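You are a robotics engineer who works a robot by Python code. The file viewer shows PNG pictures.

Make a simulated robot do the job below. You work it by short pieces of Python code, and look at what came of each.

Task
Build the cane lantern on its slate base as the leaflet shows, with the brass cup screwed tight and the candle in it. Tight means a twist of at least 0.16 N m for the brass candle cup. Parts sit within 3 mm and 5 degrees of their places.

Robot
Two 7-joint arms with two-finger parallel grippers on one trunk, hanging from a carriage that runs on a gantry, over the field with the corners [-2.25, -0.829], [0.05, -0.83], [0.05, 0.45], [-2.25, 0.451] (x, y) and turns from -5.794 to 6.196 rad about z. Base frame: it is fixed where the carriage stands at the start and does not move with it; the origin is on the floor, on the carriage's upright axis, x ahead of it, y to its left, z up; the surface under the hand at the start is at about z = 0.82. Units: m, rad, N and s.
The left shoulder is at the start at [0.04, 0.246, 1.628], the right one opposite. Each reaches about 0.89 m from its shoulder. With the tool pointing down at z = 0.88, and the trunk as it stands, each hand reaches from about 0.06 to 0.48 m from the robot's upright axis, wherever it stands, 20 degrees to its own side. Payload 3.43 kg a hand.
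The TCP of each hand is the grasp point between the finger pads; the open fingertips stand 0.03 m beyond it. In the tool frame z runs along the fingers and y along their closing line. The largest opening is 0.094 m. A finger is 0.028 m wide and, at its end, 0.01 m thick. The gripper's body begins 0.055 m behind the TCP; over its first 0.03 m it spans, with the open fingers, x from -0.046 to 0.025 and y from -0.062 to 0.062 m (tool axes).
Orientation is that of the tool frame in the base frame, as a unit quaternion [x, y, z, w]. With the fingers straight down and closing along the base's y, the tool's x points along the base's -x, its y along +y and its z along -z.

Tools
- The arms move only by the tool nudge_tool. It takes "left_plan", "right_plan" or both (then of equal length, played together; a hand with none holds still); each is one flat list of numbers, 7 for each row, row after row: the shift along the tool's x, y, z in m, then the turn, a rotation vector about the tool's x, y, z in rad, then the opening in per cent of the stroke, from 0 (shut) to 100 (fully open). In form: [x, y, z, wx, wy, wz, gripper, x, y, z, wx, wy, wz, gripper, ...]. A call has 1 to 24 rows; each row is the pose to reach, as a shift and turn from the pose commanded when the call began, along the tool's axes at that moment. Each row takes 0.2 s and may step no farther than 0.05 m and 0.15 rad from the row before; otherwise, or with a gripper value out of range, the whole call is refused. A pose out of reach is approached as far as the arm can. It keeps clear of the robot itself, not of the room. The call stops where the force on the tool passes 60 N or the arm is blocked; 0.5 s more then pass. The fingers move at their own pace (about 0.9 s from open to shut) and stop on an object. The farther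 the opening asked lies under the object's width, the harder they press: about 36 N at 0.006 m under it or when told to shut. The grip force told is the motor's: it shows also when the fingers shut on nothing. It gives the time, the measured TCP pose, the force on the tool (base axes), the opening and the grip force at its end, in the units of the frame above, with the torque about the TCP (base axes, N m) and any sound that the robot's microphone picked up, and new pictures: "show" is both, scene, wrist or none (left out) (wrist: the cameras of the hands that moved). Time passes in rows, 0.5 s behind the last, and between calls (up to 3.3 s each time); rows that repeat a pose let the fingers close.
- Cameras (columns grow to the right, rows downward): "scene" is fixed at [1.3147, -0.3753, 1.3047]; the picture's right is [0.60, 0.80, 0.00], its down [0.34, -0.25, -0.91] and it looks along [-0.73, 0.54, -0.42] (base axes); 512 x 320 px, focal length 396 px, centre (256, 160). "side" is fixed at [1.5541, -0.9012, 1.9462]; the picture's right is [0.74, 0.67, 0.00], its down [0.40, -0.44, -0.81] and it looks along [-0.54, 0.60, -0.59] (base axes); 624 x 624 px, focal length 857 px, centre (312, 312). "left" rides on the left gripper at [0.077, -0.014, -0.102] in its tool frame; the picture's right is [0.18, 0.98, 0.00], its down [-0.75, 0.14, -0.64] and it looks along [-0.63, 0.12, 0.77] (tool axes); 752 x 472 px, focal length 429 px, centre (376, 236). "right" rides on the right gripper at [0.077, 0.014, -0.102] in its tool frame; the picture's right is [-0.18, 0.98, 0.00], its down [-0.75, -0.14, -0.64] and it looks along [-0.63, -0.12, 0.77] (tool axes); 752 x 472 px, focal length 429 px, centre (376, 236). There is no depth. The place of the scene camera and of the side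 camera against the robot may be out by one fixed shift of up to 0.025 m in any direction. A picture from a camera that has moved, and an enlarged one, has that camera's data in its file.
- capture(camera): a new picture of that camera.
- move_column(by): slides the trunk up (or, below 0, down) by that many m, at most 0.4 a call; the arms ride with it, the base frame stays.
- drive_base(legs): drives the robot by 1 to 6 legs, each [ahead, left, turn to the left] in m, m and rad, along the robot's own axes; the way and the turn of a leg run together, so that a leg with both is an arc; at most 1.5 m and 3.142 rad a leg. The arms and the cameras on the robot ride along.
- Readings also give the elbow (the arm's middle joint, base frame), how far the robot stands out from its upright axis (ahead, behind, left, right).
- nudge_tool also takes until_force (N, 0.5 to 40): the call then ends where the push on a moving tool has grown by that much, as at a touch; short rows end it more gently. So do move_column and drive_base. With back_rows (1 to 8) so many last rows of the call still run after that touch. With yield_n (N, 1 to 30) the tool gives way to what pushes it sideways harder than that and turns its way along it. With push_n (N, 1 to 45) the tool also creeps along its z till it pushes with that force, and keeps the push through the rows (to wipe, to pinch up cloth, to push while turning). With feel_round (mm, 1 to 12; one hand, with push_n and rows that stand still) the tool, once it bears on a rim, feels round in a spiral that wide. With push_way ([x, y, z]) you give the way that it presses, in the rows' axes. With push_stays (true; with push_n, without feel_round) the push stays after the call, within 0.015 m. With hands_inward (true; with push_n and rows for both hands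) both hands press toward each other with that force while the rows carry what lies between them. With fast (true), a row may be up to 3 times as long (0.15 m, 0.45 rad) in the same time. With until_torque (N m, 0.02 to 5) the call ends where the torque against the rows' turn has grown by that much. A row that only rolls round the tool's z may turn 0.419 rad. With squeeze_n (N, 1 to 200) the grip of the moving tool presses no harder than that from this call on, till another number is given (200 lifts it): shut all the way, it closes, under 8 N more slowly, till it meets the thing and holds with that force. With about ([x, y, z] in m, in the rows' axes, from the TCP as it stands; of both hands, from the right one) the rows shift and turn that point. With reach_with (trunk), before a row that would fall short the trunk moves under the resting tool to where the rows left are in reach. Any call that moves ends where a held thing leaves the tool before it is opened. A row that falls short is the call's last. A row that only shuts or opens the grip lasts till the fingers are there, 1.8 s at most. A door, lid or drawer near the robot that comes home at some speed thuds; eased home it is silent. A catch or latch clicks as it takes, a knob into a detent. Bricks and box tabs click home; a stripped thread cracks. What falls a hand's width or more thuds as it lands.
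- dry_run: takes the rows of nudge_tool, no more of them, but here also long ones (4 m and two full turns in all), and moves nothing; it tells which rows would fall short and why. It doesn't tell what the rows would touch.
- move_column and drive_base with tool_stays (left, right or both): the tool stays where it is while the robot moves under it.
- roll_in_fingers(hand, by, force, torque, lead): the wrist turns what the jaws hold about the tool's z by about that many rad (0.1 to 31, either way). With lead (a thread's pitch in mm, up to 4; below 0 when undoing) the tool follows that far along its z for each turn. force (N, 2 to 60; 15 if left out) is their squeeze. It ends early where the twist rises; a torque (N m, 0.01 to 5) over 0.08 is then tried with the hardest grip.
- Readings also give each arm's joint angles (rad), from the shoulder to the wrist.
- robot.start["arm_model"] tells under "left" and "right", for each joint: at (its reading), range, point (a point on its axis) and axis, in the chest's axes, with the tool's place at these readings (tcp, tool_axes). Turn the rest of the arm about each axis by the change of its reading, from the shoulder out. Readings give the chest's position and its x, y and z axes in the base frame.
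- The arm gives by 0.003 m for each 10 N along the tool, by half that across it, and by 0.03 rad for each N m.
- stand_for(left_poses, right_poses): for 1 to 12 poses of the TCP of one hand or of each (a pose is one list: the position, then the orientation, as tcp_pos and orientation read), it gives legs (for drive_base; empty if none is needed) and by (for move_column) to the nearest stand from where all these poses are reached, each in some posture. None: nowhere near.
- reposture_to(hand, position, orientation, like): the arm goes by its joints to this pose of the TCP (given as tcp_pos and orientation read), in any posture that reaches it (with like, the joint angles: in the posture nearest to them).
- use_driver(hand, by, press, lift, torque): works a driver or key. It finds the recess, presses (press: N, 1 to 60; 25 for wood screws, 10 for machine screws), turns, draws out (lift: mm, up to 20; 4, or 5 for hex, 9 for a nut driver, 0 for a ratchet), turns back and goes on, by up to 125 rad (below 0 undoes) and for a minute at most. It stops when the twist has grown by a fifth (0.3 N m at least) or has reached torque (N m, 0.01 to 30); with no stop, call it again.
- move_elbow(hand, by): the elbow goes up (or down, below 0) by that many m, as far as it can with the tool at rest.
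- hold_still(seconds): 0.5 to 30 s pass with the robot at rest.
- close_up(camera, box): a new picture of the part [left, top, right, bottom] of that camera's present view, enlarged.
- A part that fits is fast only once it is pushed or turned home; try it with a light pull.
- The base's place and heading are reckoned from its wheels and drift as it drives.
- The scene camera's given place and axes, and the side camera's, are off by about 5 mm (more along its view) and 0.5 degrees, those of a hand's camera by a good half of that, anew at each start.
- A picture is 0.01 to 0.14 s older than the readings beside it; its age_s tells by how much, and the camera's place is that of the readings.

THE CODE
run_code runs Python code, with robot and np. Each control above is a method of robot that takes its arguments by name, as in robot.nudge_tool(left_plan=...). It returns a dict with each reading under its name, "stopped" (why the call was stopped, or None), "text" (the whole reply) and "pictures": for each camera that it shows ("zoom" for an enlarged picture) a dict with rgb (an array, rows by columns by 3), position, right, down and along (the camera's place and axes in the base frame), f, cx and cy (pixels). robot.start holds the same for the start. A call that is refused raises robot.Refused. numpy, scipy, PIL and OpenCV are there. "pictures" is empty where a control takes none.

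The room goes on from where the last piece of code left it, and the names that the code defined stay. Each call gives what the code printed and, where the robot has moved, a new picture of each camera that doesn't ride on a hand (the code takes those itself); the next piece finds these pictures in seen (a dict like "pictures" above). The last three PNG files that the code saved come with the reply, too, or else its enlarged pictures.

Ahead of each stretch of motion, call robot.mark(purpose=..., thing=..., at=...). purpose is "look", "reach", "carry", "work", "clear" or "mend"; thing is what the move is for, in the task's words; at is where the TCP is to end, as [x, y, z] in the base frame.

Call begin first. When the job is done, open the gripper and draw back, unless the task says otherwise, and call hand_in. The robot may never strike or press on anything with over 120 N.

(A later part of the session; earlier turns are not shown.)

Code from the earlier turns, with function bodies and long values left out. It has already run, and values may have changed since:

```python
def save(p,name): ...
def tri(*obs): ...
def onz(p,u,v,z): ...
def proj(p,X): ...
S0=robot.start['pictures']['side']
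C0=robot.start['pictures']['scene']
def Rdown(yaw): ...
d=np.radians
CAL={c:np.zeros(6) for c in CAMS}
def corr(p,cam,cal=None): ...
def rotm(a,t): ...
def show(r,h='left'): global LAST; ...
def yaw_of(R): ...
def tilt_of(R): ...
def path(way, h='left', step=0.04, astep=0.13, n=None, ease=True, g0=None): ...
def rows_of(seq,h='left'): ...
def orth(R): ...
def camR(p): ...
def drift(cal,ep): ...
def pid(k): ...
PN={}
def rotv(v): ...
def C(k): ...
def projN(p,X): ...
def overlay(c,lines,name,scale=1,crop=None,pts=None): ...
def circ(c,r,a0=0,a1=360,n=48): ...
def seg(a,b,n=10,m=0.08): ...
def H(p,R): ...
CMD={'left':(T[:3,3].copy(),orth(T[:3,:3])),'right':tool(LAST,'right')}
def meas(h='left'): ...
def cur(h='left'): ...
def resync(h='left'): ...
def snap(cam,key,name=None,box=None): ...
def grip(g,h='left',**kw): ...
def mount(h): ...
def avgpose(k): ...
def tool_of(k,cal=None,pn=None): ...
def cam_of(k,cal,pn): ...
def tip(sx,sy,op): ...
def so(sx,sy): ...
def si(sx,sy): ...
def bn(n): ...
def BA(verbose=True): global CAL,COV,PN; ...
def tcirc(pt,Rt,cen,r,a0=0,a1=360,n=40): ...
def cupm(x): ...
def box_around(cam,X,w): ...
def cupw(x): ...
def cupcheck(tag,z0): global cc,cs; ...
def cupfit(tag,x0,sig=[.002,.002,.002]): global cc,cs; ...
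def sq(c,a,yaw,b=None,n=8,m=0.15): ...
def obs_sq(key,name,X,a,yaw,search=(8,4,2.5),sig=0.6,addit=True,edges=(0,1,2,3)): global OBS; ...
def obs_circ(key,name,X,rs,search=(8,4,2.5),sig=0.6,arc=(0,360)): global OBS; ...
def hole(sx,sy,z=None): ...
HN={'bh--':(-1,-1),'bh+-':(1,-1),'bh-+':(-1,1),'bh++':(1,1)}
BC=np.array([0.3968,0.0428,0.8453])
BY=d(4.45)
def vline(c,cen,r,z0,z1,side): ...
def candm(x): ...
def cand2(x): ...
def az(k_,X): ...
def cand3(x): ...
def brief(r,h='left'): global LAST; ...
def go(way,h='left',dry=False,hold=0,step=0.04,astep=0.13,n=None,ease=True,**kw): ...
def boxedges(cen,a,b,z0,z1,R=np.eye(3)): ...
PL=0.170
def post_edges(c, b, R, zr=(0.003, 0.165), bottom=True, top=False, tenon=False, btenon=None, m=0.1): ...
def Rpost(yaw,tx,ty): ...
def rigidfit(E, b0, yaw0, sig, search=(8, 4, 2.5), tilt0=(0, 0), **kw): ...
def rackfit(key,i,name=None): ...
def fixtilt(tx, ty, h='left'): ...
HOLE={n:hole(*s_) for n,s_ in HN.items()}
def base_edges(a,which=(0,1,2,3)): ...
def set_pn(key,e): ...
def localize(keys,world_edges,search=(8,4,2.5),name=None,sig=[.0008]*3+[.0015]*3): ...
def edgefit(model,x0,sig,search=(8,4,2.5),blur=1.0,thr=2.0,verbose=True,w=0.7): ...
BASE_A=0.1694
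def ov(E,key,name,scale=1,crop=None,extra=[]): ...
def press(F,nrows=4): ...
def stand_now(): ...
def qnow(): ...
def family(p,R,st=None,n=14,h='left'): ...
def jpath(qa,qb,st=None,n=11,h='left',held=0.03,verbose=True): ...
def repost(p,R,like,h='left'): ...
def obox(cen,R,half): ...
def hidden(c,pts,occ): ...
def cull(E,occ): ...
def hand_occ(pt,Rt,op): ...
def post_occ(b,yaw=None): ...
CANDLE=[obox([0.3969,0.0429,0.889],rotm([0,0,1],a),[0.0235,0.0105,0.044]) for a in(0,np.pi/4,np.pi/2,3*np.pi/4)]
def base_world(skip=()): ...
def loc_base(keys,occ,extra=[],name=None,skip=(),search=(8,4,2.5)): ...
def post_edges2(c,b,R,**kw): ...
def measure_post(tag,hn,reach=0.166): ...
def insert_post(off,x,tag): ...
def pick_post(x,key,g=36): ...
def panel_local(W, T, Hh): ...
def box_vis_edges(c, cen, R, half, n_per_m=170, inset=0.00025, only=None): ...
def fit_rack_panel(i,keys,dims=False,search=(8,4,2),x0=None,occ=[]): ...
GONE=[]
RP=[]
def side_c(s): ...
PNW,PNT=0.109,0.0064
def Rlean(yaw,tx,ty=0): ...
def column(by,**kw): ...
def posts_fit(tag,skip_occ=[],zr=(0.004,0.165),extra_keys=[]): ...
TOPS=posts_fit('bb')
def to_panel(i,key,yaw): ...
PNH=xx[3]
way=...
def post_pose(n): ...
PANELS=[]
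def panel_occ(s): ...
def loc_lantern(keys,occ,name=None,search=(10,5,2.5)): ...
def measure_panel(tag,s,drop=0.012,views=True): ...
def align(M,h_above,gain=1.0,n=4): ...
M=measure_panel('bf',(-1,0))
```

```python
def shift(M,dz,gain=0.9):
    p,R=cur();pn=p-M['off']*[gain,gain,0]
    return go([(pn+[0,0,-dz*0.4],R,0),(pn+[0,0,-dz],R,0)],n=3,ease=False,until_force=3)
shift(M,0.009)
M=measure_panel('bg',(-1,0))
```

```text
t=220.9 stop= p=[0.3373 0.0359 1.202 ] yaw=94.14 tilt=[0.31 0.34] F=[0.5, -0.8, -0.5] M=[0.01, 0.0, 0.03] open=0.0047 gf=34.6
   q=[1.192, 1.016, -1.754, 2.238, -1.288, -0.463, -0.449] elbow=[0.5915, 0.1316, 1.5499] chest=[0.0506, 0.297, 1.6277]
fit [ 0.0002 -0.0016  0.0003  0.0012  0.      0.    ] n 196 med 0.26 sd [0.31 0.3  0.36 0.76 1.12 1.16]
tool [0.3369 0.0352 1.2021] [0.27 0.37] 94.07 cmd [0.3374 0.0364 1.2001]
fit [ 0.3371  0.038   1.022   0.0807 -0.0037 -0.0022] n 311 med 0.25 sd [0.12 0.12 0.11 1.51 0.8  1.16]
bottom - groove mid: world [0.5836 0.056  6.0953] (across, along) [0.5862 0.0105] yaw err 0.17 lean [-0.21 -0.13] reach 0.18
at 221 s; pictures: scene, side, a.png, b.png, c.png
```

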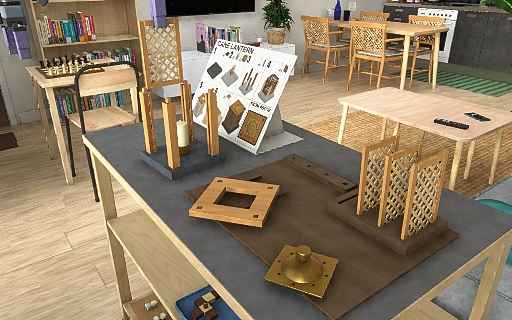

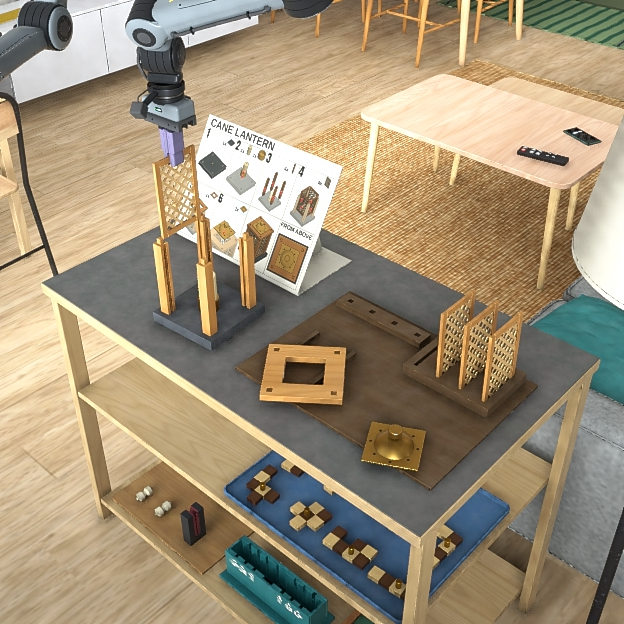

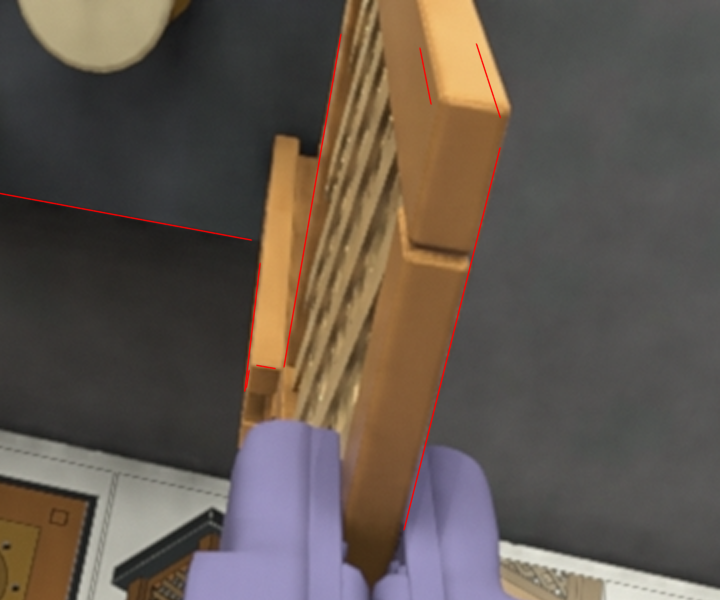

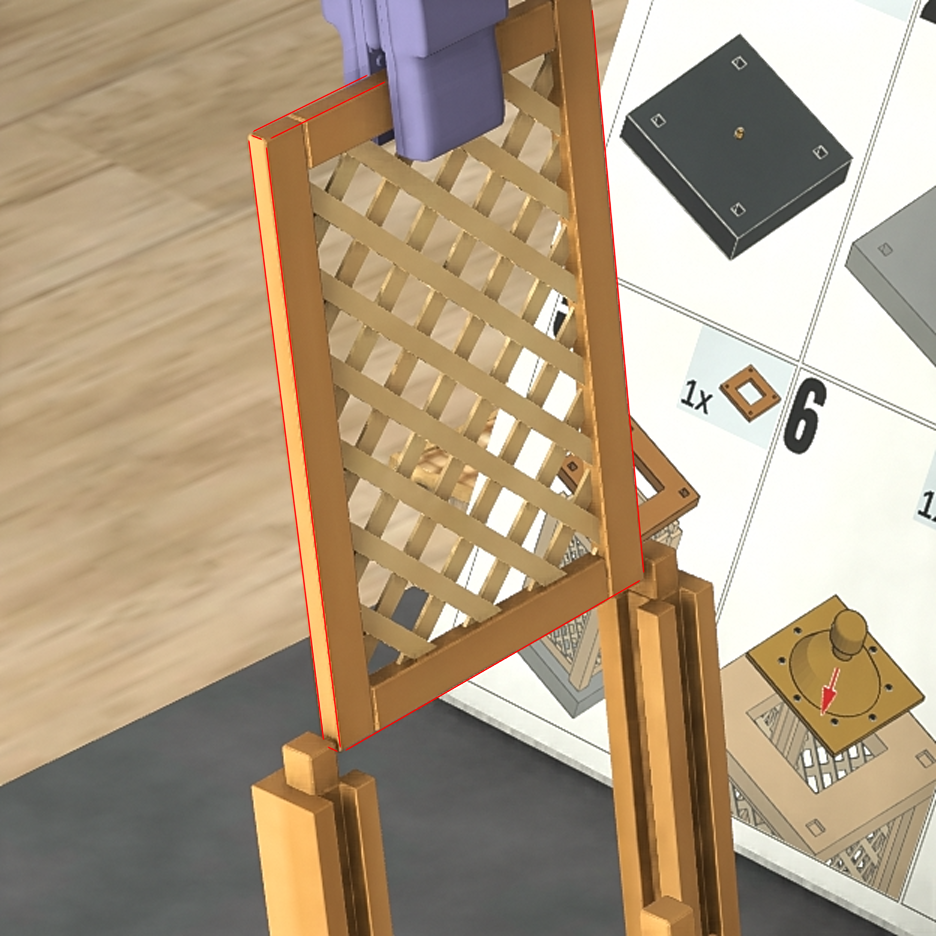

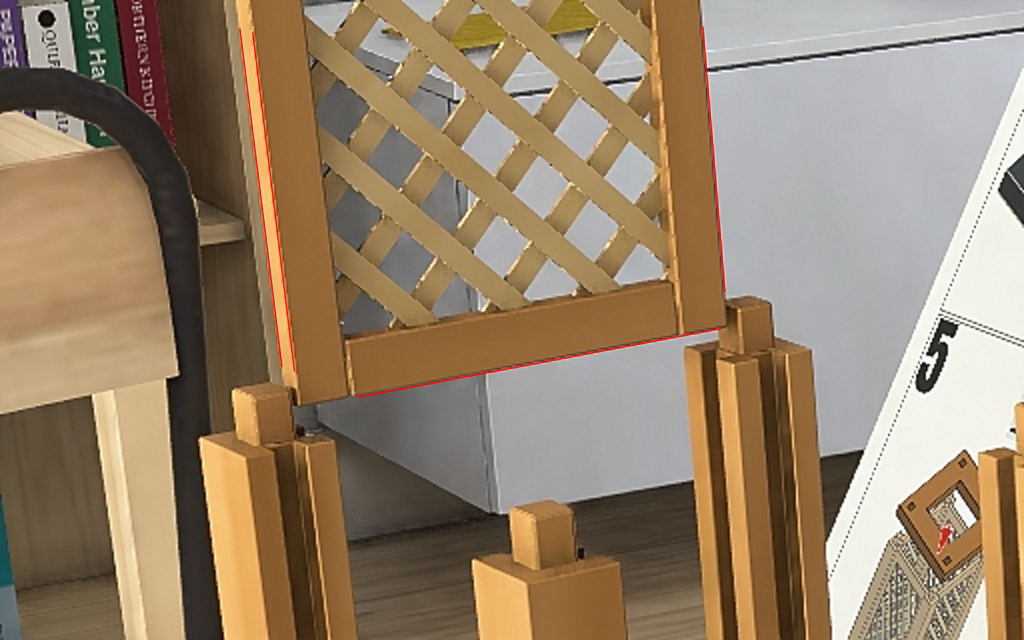

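```python
def enter(M,depth=0.016):
    p,R=cur();pn=p-M['off']*[0.9,0.9,0];hh=M['off'][2]
    r=go([(pn+[0,0,-0.002],R,0),(pn+[0,0,-hh-depth],R,0)],step=0.002,ease=False,until_force=3.5)
    dep=M['pt'][2]-meas()[0][2]-hh;print('depth in grooves',dep*1000);return r,dep
r,dep=enter(M)
snap('scene','scene_bh','c.png',box_around('scene',M['G'],85));snap('side','side_bh','b.png',box_around('side',M['G'],104))
```

```text
t=223.7 stop= p=[0.3359 0.0383 1.1791] yaw=94.13 tilt=[0.23 0.25] F=[0.1, 0.4, -0.9] M=[0.0, 0.05, -0.01] open=0.0047 gf=34.0
   q=[1.148, 1.002, -1.768, 2.187, -1.236, -0.499, -0.499] elbow=[0.5891, 0.1346, 1.5366] chest=[0.0506, 0.297, 1.6277]
depth in grooves 16.86599762221519
at 224 s; pictures: scene, side, c.png, b.png
```

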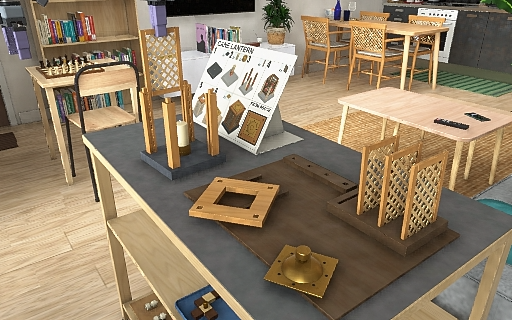

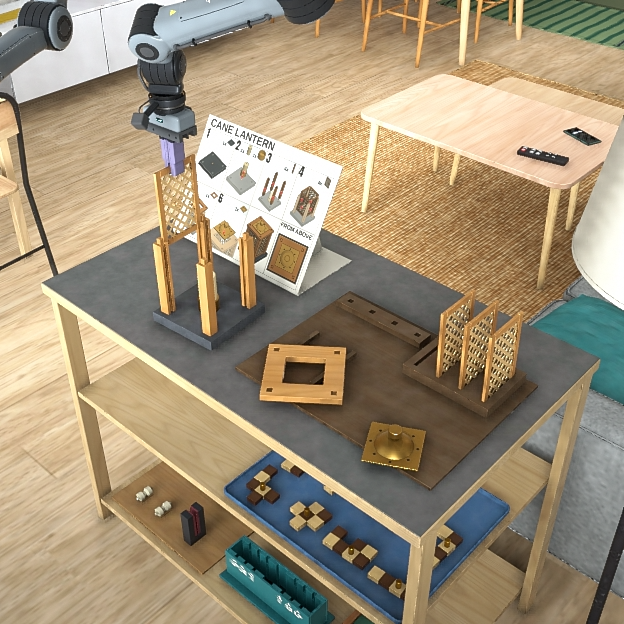

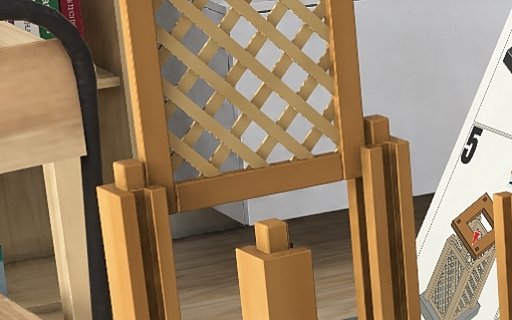

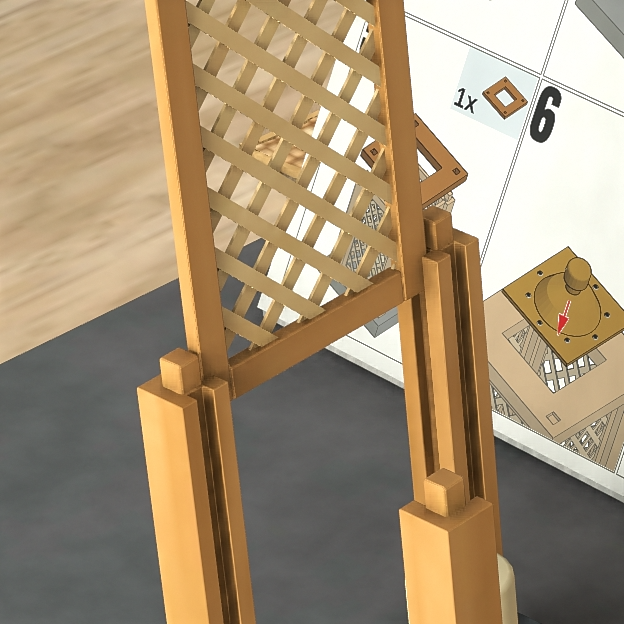

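```python
cS=C('side_base');cS=dict(cS);cS.update(f=S0['f'],cx=312,cy=312)
print([(z,proj(cS,[0.05,0.296,z]).round()) for z in(1.2,1.25,1.3,1.35)])
z0=meas()[0][2]
r=column(-(0.1705-dep+0.003),until_force=6)
print('above slate',(0.1705-dep-(z0-meas()[0][2]))*1000)
snap('scene','scene_bi','c.png',box_around('scene',M['G']-[0,0,0.08],150));snap('side','side_bi','b.png',box_around('side',M['G']-[0,0,0.07],140))
```

```text
[(1.2, array([179.,  76.])), (1.25, array([177.,  54.])), (1.3, array([174.,  32.])), (1.35, array([172.,   9.]))]
t=233.9 stop= p=[0.3359 0.036  1.0248] yaw=94.13 tilt=[0.23 0.25] F=[1.3, 0.6, 1.7] M=[-0.07, -0.02, -0.03] open=0.0047 gf=34.7
   q=[1.154, 1.0, -1.775, 2.189, -1.232, -0.499, -0.497] elbow=[0.5909, 0.1315, 1.3786] chest=[0.0488, 0.2967, 1.4716]
above slate -0.6659976222152808
at 234 s; pictures: scene, side, c.png, b.png
```

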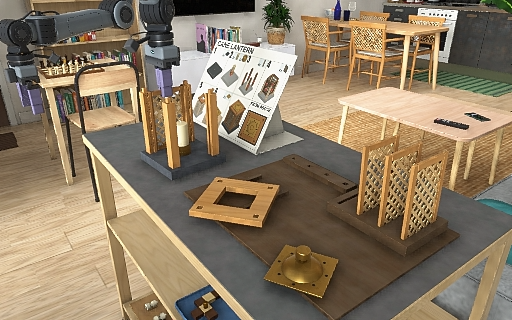

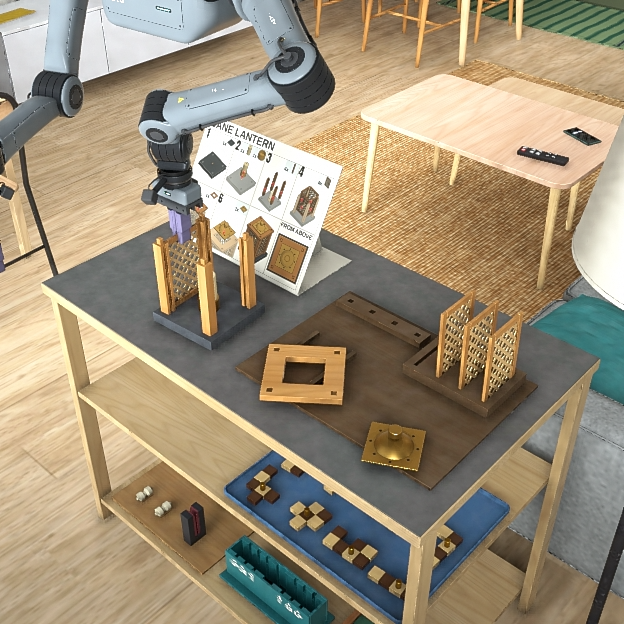

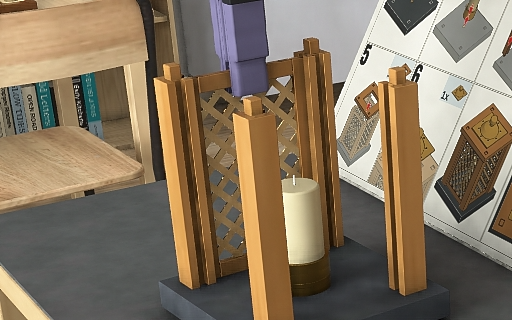

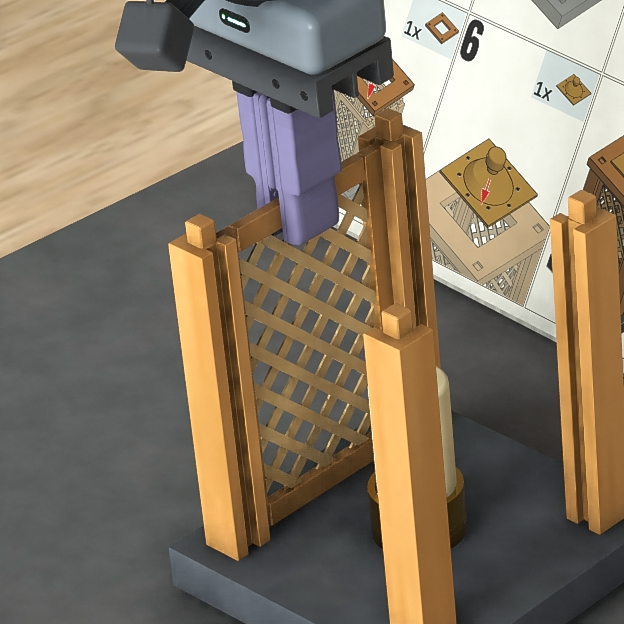

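```python
PANELS.append((-1,0))
robot.mark(purpose='clear',thing='cane panel',at=[0.336,0.036,1.075])
grip(22)
p,R=cur();print(p,meas()[0])
robot.mark(purpose='reach',thing='cane panel',at=[0.888,0.24,1.004])
Rg=Rlean(d(90)+0.01,-0.028)
way=[(p+[0,0,0.05],R,22),([0.42,0.035,1.082],Rdown(d(94)),22),([0.68,0.14,1.08],Rdown(d(92)),22),([0.886,0.24,1.056],Rg,22)]
t=go(way,dry=True)
if 'every row' in t:
    r=go(way)
    if 'short' not in r['text']:
        snap('left','left_ca','a.png');snap('left','left_ca3',None,[100,0,520,264])
        pt,Rt=tool_of('left_ca');print(pt,cur()[0],tilt_of(Rt),yaw_of(Rt))
        x,E=fit_rack_panel(1,['side_pn1','side_pn2','scene_panels','left_ca3'],occ=hand_occ(pt,Rt,0.021),x0=RP[1])
        TOPS=posts_fit('cb',skip_occ=[panel_occ(s) for s in PANELS])
```

```text
t=234.8 stop= p=[0.3361 0.0375 1.0239] yaw=94.13 tilt=[0.23 0.25] F=[-0.1, 0.0, 0.4] M=[0.0, 0.0, 0.01] open=0.021 gf=0.0
   q=[1.152, 1.0, -1.775, 2.185, -1.23, -0.501, -0.499] elbow=[0.5909, 0.1315, 1.3786] chest=[0.0487, 0.2967, 1.4715]
    ['left_mean force: [0.06, 0.32, 1.79]']
[0.3369 0.0363 1.0213] [0.3361 0.0375 1.0239]
19 rows; every row is in reach
t=238.8 stop= p=[0.8857 0.2397 1.0564] yaw=90.81 tilt=[1.21 0.09] F=[0.3, -1.2, -0.5] M=[0.01, 0.01, -0.01] open=0.021 gf=0.1
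   q=[1.07, 1.662, -1.848, 0.977, -0.895, 0.426, -2.211] elbow=[0.6331, 0.3292, 1.4603] chest=[0.0511, 0.2977, 1.4684]
[0.8851 0.2401 1.0564] [0.886 0.24  1.056] [1.2047 0.1131] 90.77930100238937
fit [ 0.889   0.2384  0.9956  0.0127 -0.0322  0.0043  0.0064  0.109 ] n 236 med 0.25 sd [0.11 0.24 0.19 1.57 2.05 2.96 0.   0.  ]
bh-- top-hole [  0.5799  -0.4176 170.6963] yaw 5.48
bh+- top-hole [ -0.3177   0.3712 170.035 ] yaw 5.52
bh-+ top-hole [  0.9003  -0.0931 170.5662] yaw 7.08
bh++ top-hole [  0.7014  -0.2945 170.6428] yaw 4.89
at 239 s; pictures: scene, side, a.png, b.png, c.png
```

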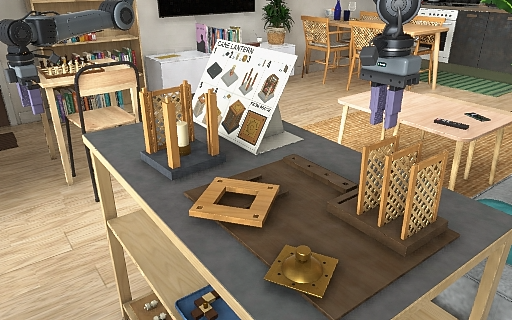

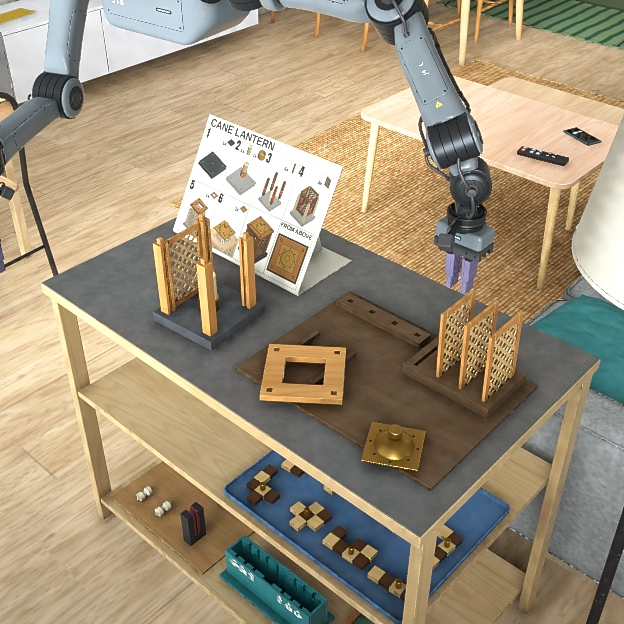

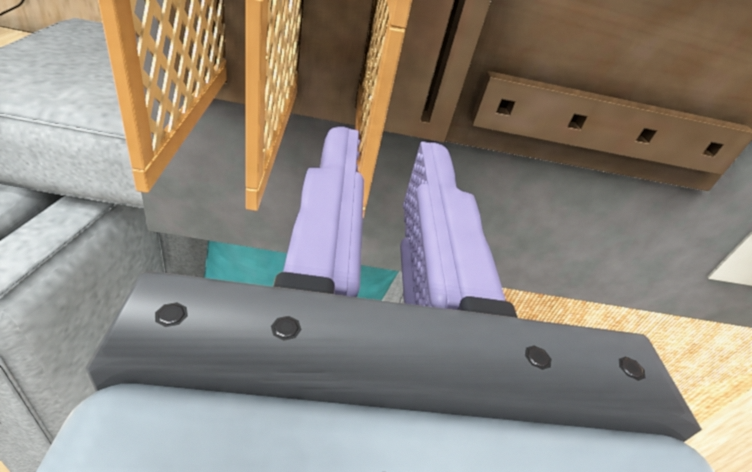

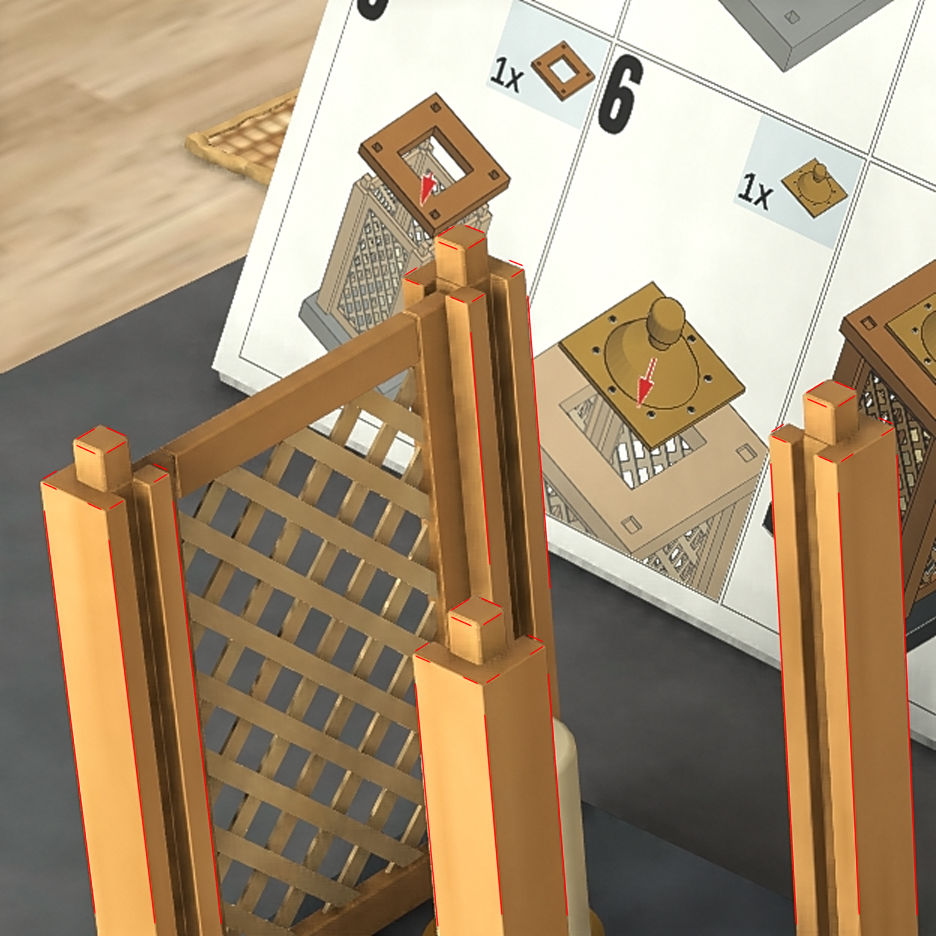

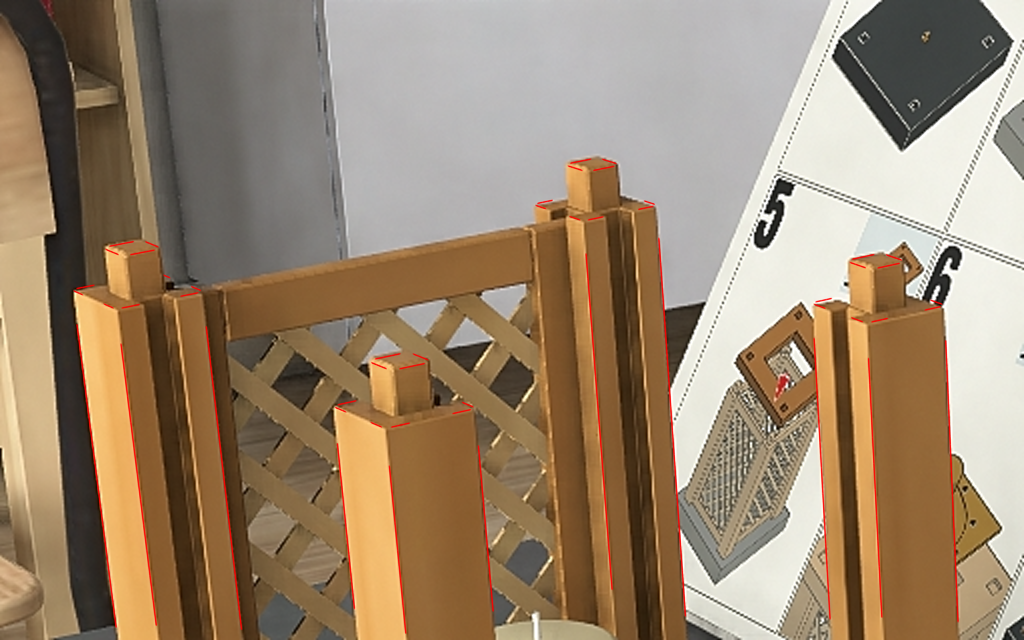

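```python
RP[1][:2]=[0.8888,0.2395]
def to_panel(i,key,yaw):
    x=RP[i];pt,Rt=tool_of(key);p,R=cur()
    tg=np.array([x[0]-0.0003,x[1],x[2]+0.010]);Rg=Rlean(d(yaw)+0.010,-0.029)
    CMD['left']=(pt*0.8+p*0.2+[0,0,0.001],R)
    go([(tg+[-0.0002,0,0.027],Rg,21),(tg+[0.0005,0,-0.001],Rg,20)],step=0.02)
    snap('left',key+'g','a.png',[290,90,480,300])
    pt,Rt=tool_of(key+'g');print('grasp error',(pt-tg)*1000,tilt_of(Rt));return tg,pt
tg,pt=to_panel(1,'left_ca',90)
e=pt-tg;drop=pt[2]-RP[1][2]
assert abs(e[0])<0.003 and abs(e[1])<0.004 and 0.0075<drop<0.016
grip(0,squeeze_n=30)
S_=side_c((0,1))
robot.mark(purpose='carry',thing='cane panel',at=[S_[0],S_[1],1.024])
p,R=cur()
r=go([(p-0.034*R[:,2],R,0)],step=0.008,until_force=10)
GONE.append(1)
assert not r['stopped'] and 0.003<r['left_opening']<0.008
column(1.627-LAST['chest position'][2])
Rg=Rdown(BY+d(180))
way=[([0.76,0.19,1.215],Rdown(d(115)),0),([0.56,0.10,1.228],Rdown(d(165)),0),([S_[0],S_[1],1.211+drop],Rg,0)]
t=go(way,dry=True)
```

```text
t=240.4 stop= p=[0.887  0.2395 1.0013] yaw=90.65 tilt=[ 1.46 -0.15] F=[-0.1, -0.1, -0.7] M=[-0.01, -0.03, 0.0] open=0.0186 gf=0.0
   q=[0.946, 1.539, -1.986, 0.89, -0.623, 0.532, -2.032] elbow=[0.6373, 0.3013, 1.4326] chest=[0.0511, 0.2977, 1.4684]
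grasp error [-1.2764  0.4338 -2.2937] [ 1.5115 -0.0924]
t=241.6 stop= p=[0.8872 0.2391 1.0014] yaw=90.49 tilt=[1.94 0.01] F=[0.7, 0.8, -0.7] M=[0.07, -0.15, -0.03] open=0.0048 gf=33.7
   q=[0.949, 1.541, -1.984, 0.899, -0.625, 0.52, -2.032] elbow=[0.6352, 0.3062, 1.4378] chest=[0.0513, 0.2978, 1.4684]
    ['left_mean force: [0.64, 0.17, -0.1]']
t=243.4 stop= p=[0.8883 0.239  1.0374] yaw=90.65 tilt=[ 1.62 -0.15] F=[-0.5, 0.2, -0.6] M=[0.0, -0.01, -0.02] open=0.0048 gf=33.9
   q=[1.012, 1.618, -1.888, 0.944, -0.792, 0.466, -2.152] elbow=[0.6396, 0.3204, 1.4552] chest=[0.0511, 0.2977, 1.4684]
t=246.0 stop= p=[0.8876 0.2392 1.195 ] yaw=90.65 tilt=[ 1.62 -0.15] F=[0.9, -0.6, 0.0] M=[0.01, -0.01, 0.0] open=0.0048 gf=34.3
   q=[1.019, 1.62, -1.89, 0.948, -0.798, 0.464, -2.154] elbow=[0.638, 0.3202, 1.6108] chest=[0.0503, 0.2959, 1.6268]
17 rows; every row is in reach
at 246 s; pictures: scene, side, a.png
```

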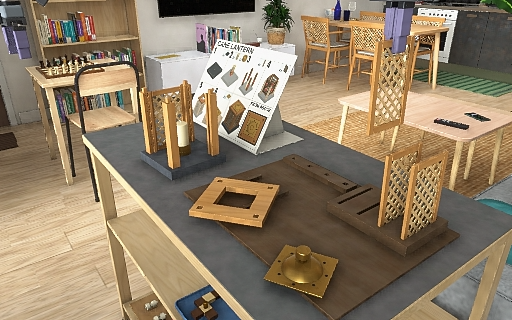

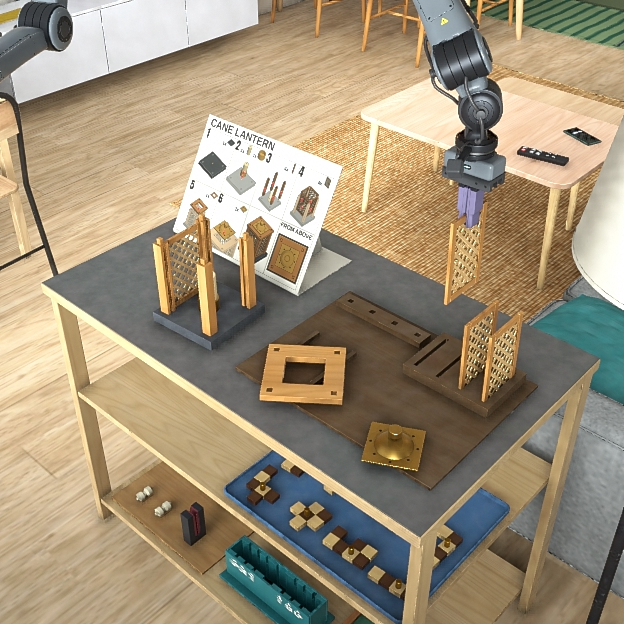

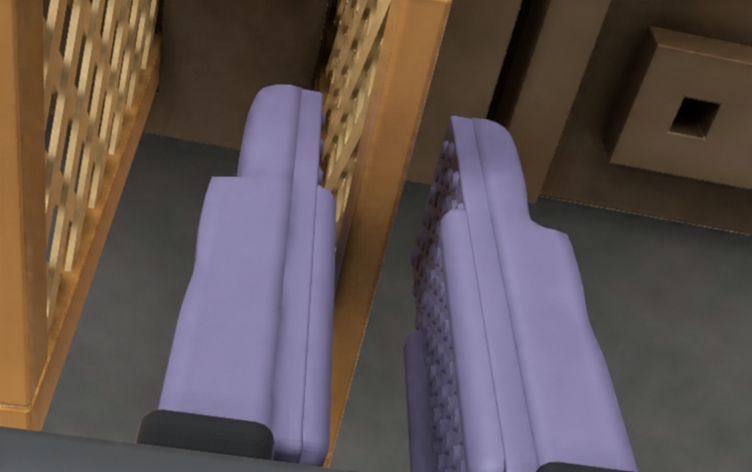

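```python
r=go(way,step=0.04)
M=measure_panel('cc',(0,1),drop=drop)
```

```text
t=249.8 stop= p=[0.3926 0.1034 1.2173] yaw=-175.76 tilt=[0.11 0.  ] F=[0.5, -0.8, 0.7] M=[-0.01, 0.0, -0.02] open=0.0048 gf=34.0
   q=[1.192, 1.34, -1.815, 2.407, -1.194, -0.504, 0.932] elbow=[0.6323, 0.2298, 1.5821] chest=[0.0495, 0.2971, 1.6294]
fit [ 0.0008 -0.001  -0.0007  0.0019  0.0005  0.0001] n 221 med 0.26 sd [0.32 0.25 0.28 0.73 1.18 1.11]
tool [0.3935 0.1035 1.2166] [0.06 0.09] -175.71 cmd [0.3921 0.1036 1.2187]
fit [ 0.393   0.1036  1.0423  1.6453 -0.0021  0.002 ] n 336 med 0.28 sd [0.17 0.07 0.09 1.3  1.3  0.65]
bottom - groove mid: world [ 0.106   0.1828 26.4034] (across, along) [ 0.1742 -0.1196] yaw err -0.1 lean [-0.12  0.12] reach 0.1743
at 250 s; pictures: scene, side, a.png, b.png, c.png
```

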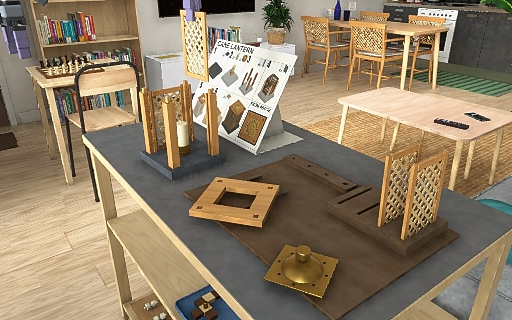

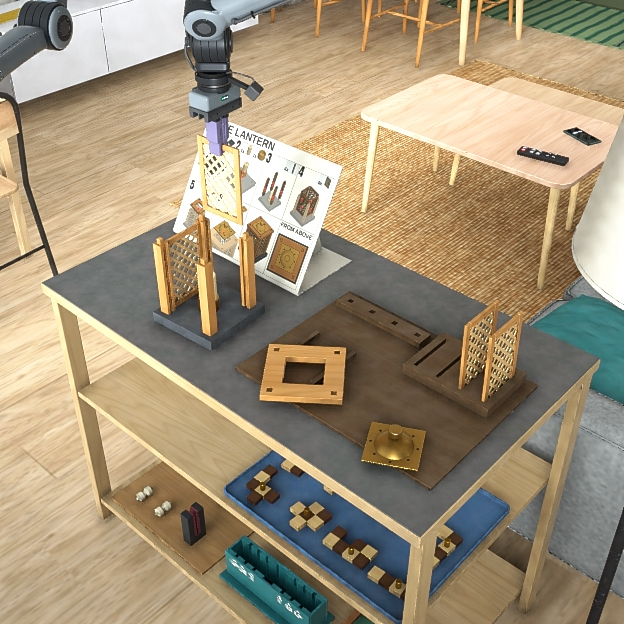

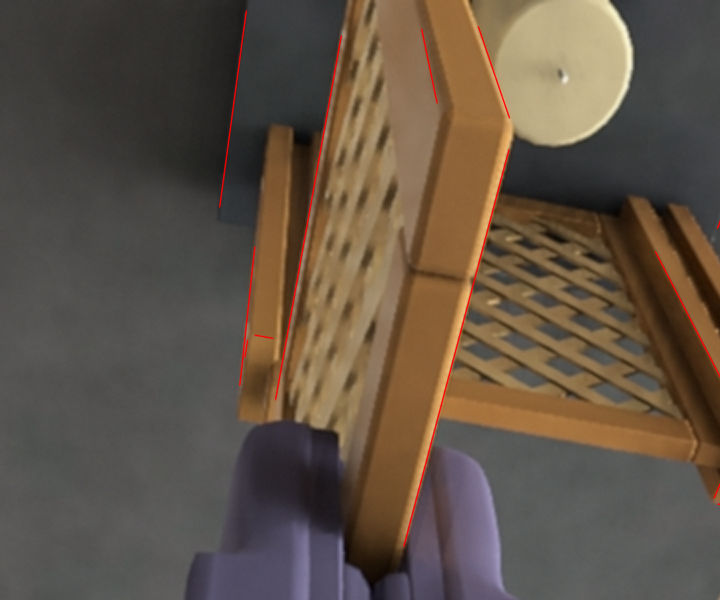

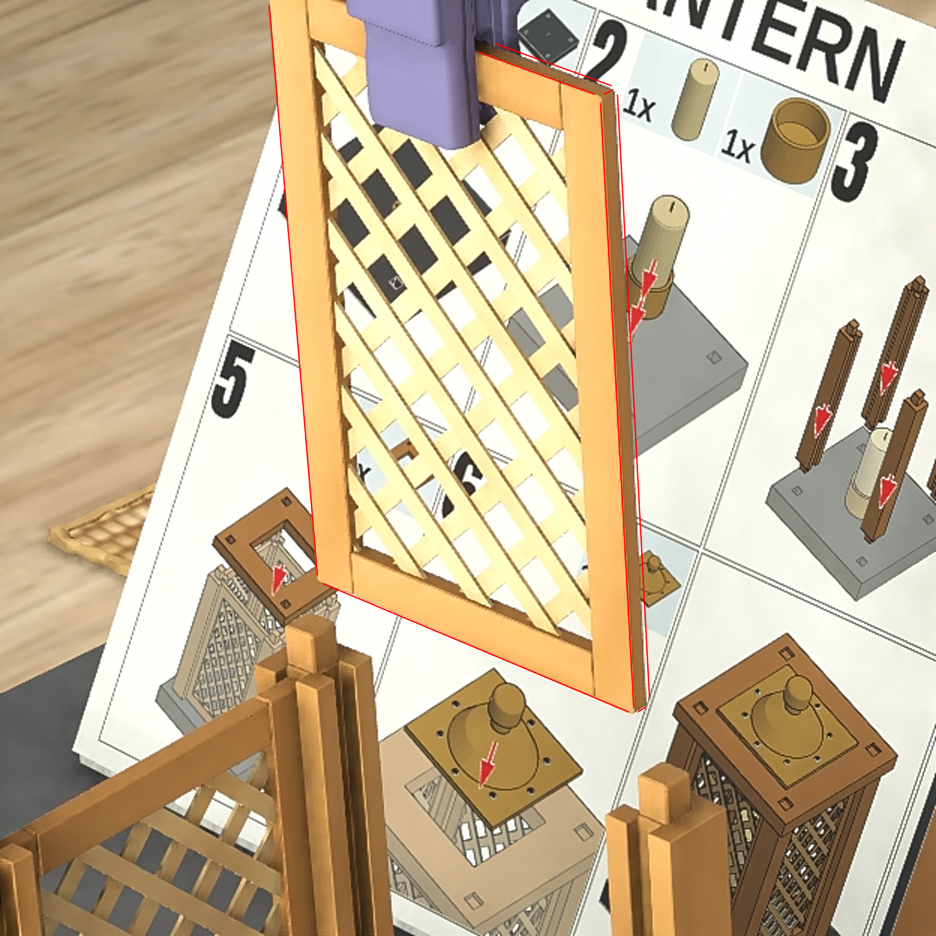

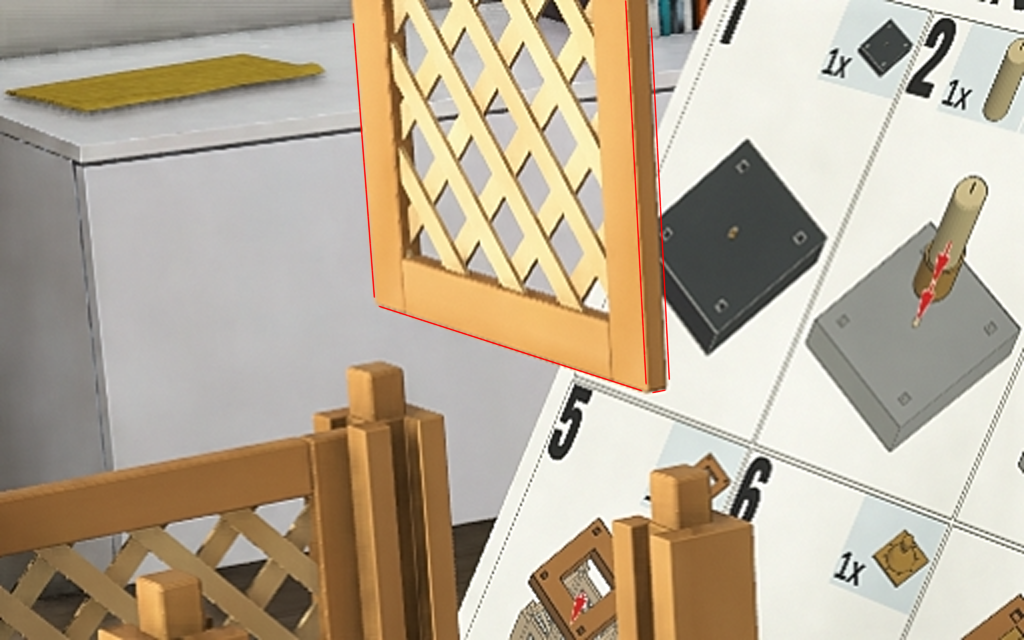

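```python
def slide(M,tag,F=4.5):
    tot=M['x'][2]-BC[2]
    r=column(-(tot+0.002),until_force=F)
    left=tot-(M['pt'][2]-meas()[0][2]);print('above slate',left*1000)
    snap('scene','scene_'+tag,'c.png',box_around('scene',BC+[0,0,0.11],150));snap('side','side_'+tag,'b.png',box_around('side',BC+[0,0,0.11],150))
    return left
left=slide(M,'cd')
```

```text
t=262.6 stop=the force on the tool changed by as much as was asked; the commanded pose is now the measured one p=[0.3931 0.1032 1.0207] yaw=-175.76 tilt=[0. 0.] F=[-0.7, -0.2, 0.3] M=[-0.01, -0.01, -0.01] open=0.0048 gf=33.9
   q=[1.23, 1.34, -1.847, 2.414, -1.196, -0.496, 0.941] elbow=[0.6278, 0.23, 1.3871] chest=[0.0494, 0.2951, 1.4287]
    ['stopped: the force on the tool changed by as much as was asked; the commanded pose is now the measured one']
above slate 1.1446304980854416
at 263 s; pictures: scene, side, c.png, b.png
```

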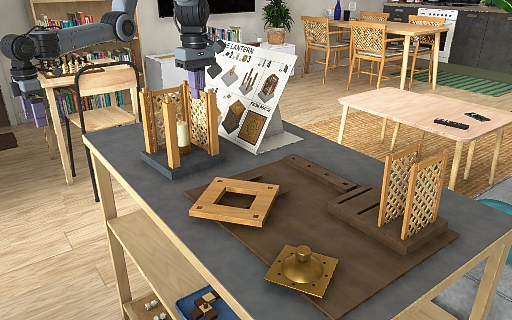

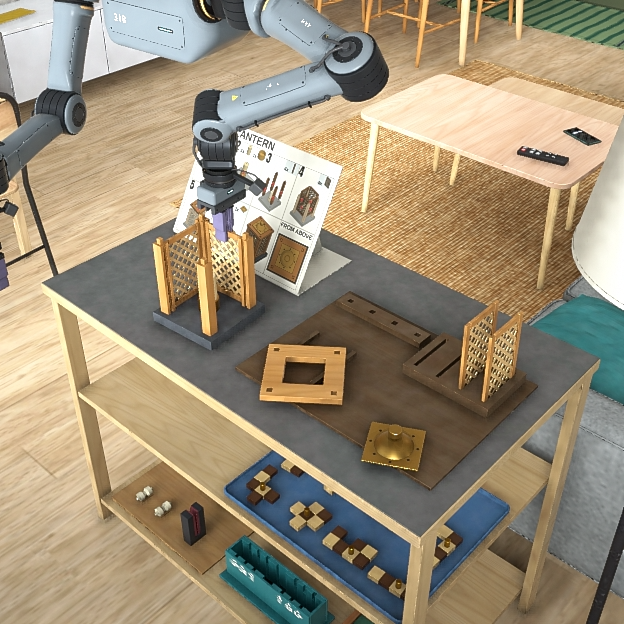

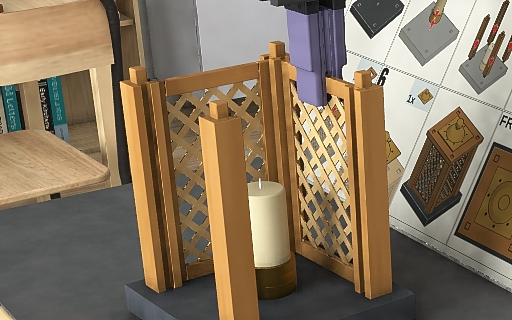

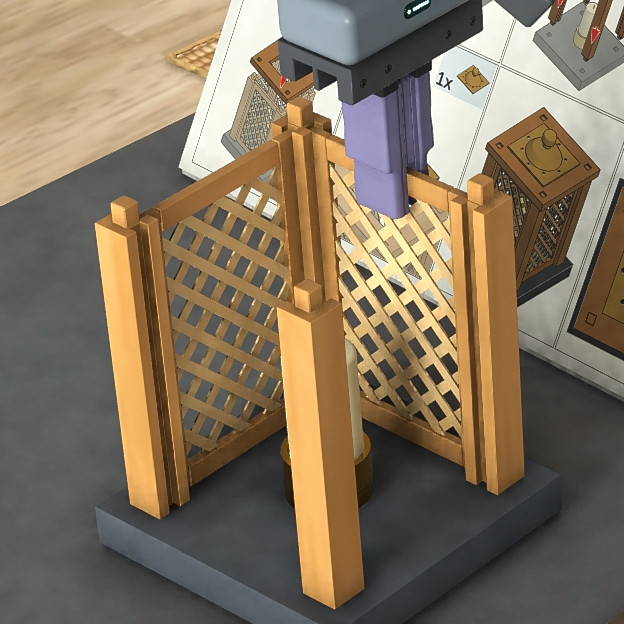

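```python
PANELS.append((0,1))
snap('side','side_tr',None,[80,0,360,200])
c=C('side_tr');st=stand_now();Rz=rotm([0,0,1],st[2]);ch=np.array([st[0],st[1],st[3]])
L=boxedges(ch,0.188,0.26,-0.15,0,Rz)
cs=C('side_b');print('leaflet top right',tri((corr(S0,'side'),341,167),(corr(C0,'scene'),295.5,55.5)))
L+=[np.array([[0.08,0.364,1.09],[0.486,0.364,1.09]])]
overlay(c,L,'a.png',1.6)
cb=C('left_bd');print('leaflet left bottom corner',onz(cb,528,181,0.823),'right',onz(cb,225,112,0.823),'table end',onz(cb,675,5,0.822),onz(cb,535,265,0.822))
cb=C('left_x');print('table edge',onz(cb,5,78,0.822),onz(cb,745,250,0.822))
```

```text
leaflet top right (array([0.4805, 0.3698, 1.0866]), [0.8, 0.8])
leaflet left bottom corner [0.0617 0.2216 0.823 ] right [0.4825 0.2298 0.823 ] table end [ 0.0164 -0.0244  0.822 ] [-0.0308  0.3693  0.822 ]
table edge [ 0.082  -0.1252  0.822 ] [ 0.7472 -0.1207  0.822 ]
at 263 s; pictures: a.png
```

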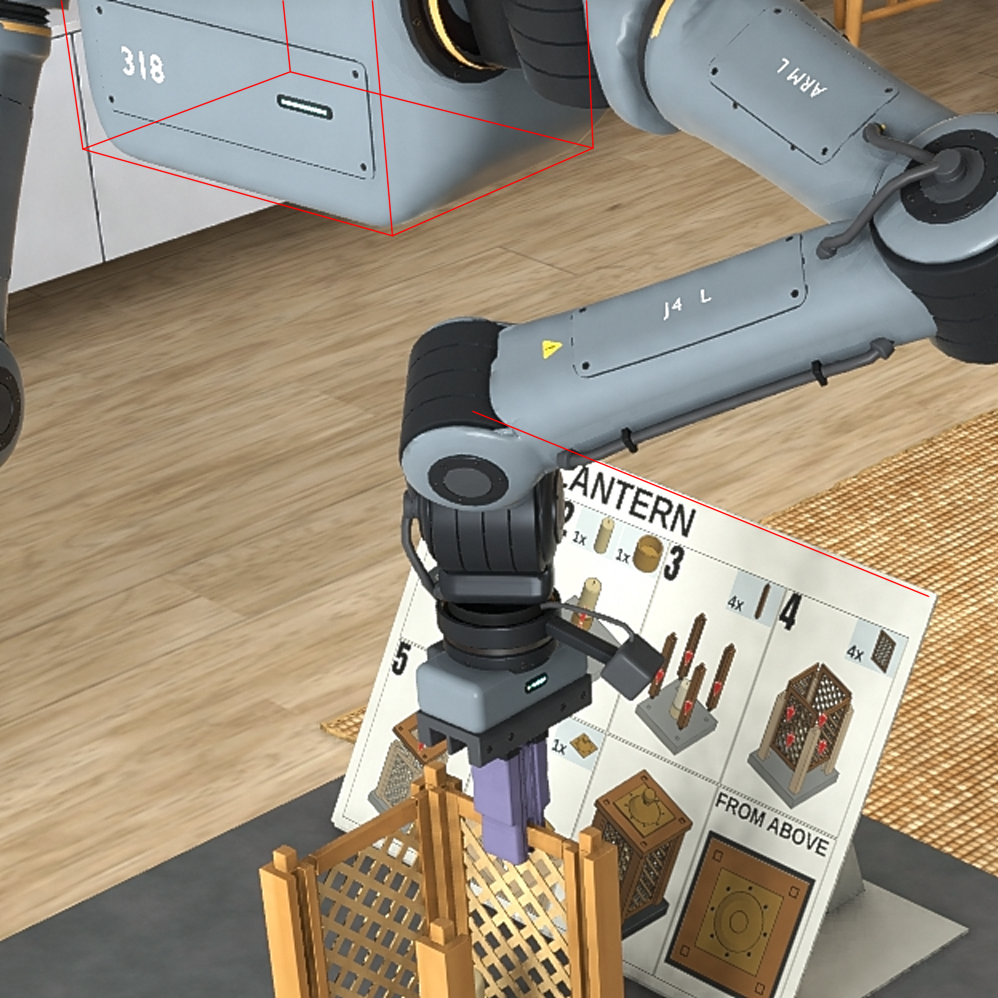

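```python
robot.mark(purpose='clear',thing='cane panel',at=[0.392,0.104,1.075])
grip(22)
CMD['left']=(meas()[0]*0.7+cur()[0]*0.3,Rdown(d(-175.72)))
column(0.056)
robot.mark(purpose='reach',thing='cane panel',at=[0.94,0.24,1.004])
Rg=Rlean(d(90)+0.01,-0.028)
way=[([0.52,0.10,1.085],Rdown(d(168)),22),([0.75,0.18,1.11],Rdown(d(120)),22),([0.939,0.2405,1.12],Rg,22)]
t=go(way,dry=True)
if 'every row' in t:
    r=go(way)
    if 'short' not in r['text']:
        column(-0.066)
        snap('left','left_da','a.png');snap('left','left_da3',None,[100,0,520,264])
        pt,Rt=tool_of('left_da');print(pt,cur()[0],tilt_of(Rt),yaw_of(Rt))
        x,E=fit_rack_panel(2,['side_pn1','side_pn2','scene_panels','left_da3'],occ=hand_occ(pt,Rt,0.021),x0=RP[2])
        TOPS=posts_fit('db',skip_occ=[panel_occ(s) for s in PANELS])
        save(robot.capture(camera='right')['pictures']['right'],'c.png')
```

```text
t=263.4 stop= p=[0.3932 0.1033 1.0207] yaw=-175.76 tilt=[0. 0.] F=[0.4, 1.3, 0.3] M=[0.01, -0.01, -0.05] open=0.0206 gf=0.1
   q=[1.23, 1.342, -1.847, 2.414, -1.196, -0.496, 0.941] elbow=[0.6278, 0.23, 1.3871] chest=[0.0494, 0.2952, 1.4287]
    ['left_mean force: [-0.15, -0.03, 0.28]']
t=264.7 stop= p=[0.3946 0.1031 1.0764] yaw=-175.76 tilt=[0. 0.] F=[0.0, 1.0, -0.3] M=[-0.01, -0.01, -0.06] open=0.0206 gf=0.1
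   q=[1.234, 1.339, -1.861, 2.407, -1.185, -0.503, 0.934] elbow=[0.6316, 0.227, 1.4416] chest=[0.0493, 0.2962, 1.4882]
17 rows; every row is in reach
t=268.6 stop= p=[0.9415 0.2392 1.1231] yaw=90.49 tilt=[1.7  0.25] F=[-0.8, -0.4, 0.3] M=[-0.04, 0.01, -0.01] open=0.0206 gf=0.0
   q=[1.1, 1.379, -1.906, 0.304, -1.136, 0.696, -2.571] elbow=[0.6325, 0.2492, 1.436] chest=[0.0495, 0.2962, 1.4886]
t=270.0 stop= p=[0.9401 0.2388 1.0583] yaw=90.65 tilt=[1.78 0.17] F=[-1.1, 0.0, 0.1] M=[-0.02, 0.0, 0.0] open=0.0206 gf=0.0
   q=[1.084, 1.368, -1.89, 0.284, -1.143, 0.698, -2.58] elbow=[0.6309, 0.2449, 1.3675] chest=[0.0505, 0.2968, 1.4214]
[0.9397 0.24   1.0579] [0.939  0.2405 1.054 ] [1.8461 0.2721] 90.62319034495327
fit [ 0.9401  0.2401  0.9945  0.0121 -0.0322  0.0043  0.0064  0.109 ] n 277 med 0.24 sd [0.1  0.24 0.19 1.2  1.85 2.84 0.   0.  ]
bh-- top-hole [  0.4743  -0.3739 170.6895] yaw 5.53
bh+- top-hole [ -0.3285   0.378  170.0307] yaw 5.5
bh-+ top-hole [  0.7348   0.0772 170.5331] yaw 5.55
bh++ top-hole [  0.5461  -0.5688 170.576 ] yaw 5.93
at 270 s; pictures: scene, side, a.png, b.png, c.png
```

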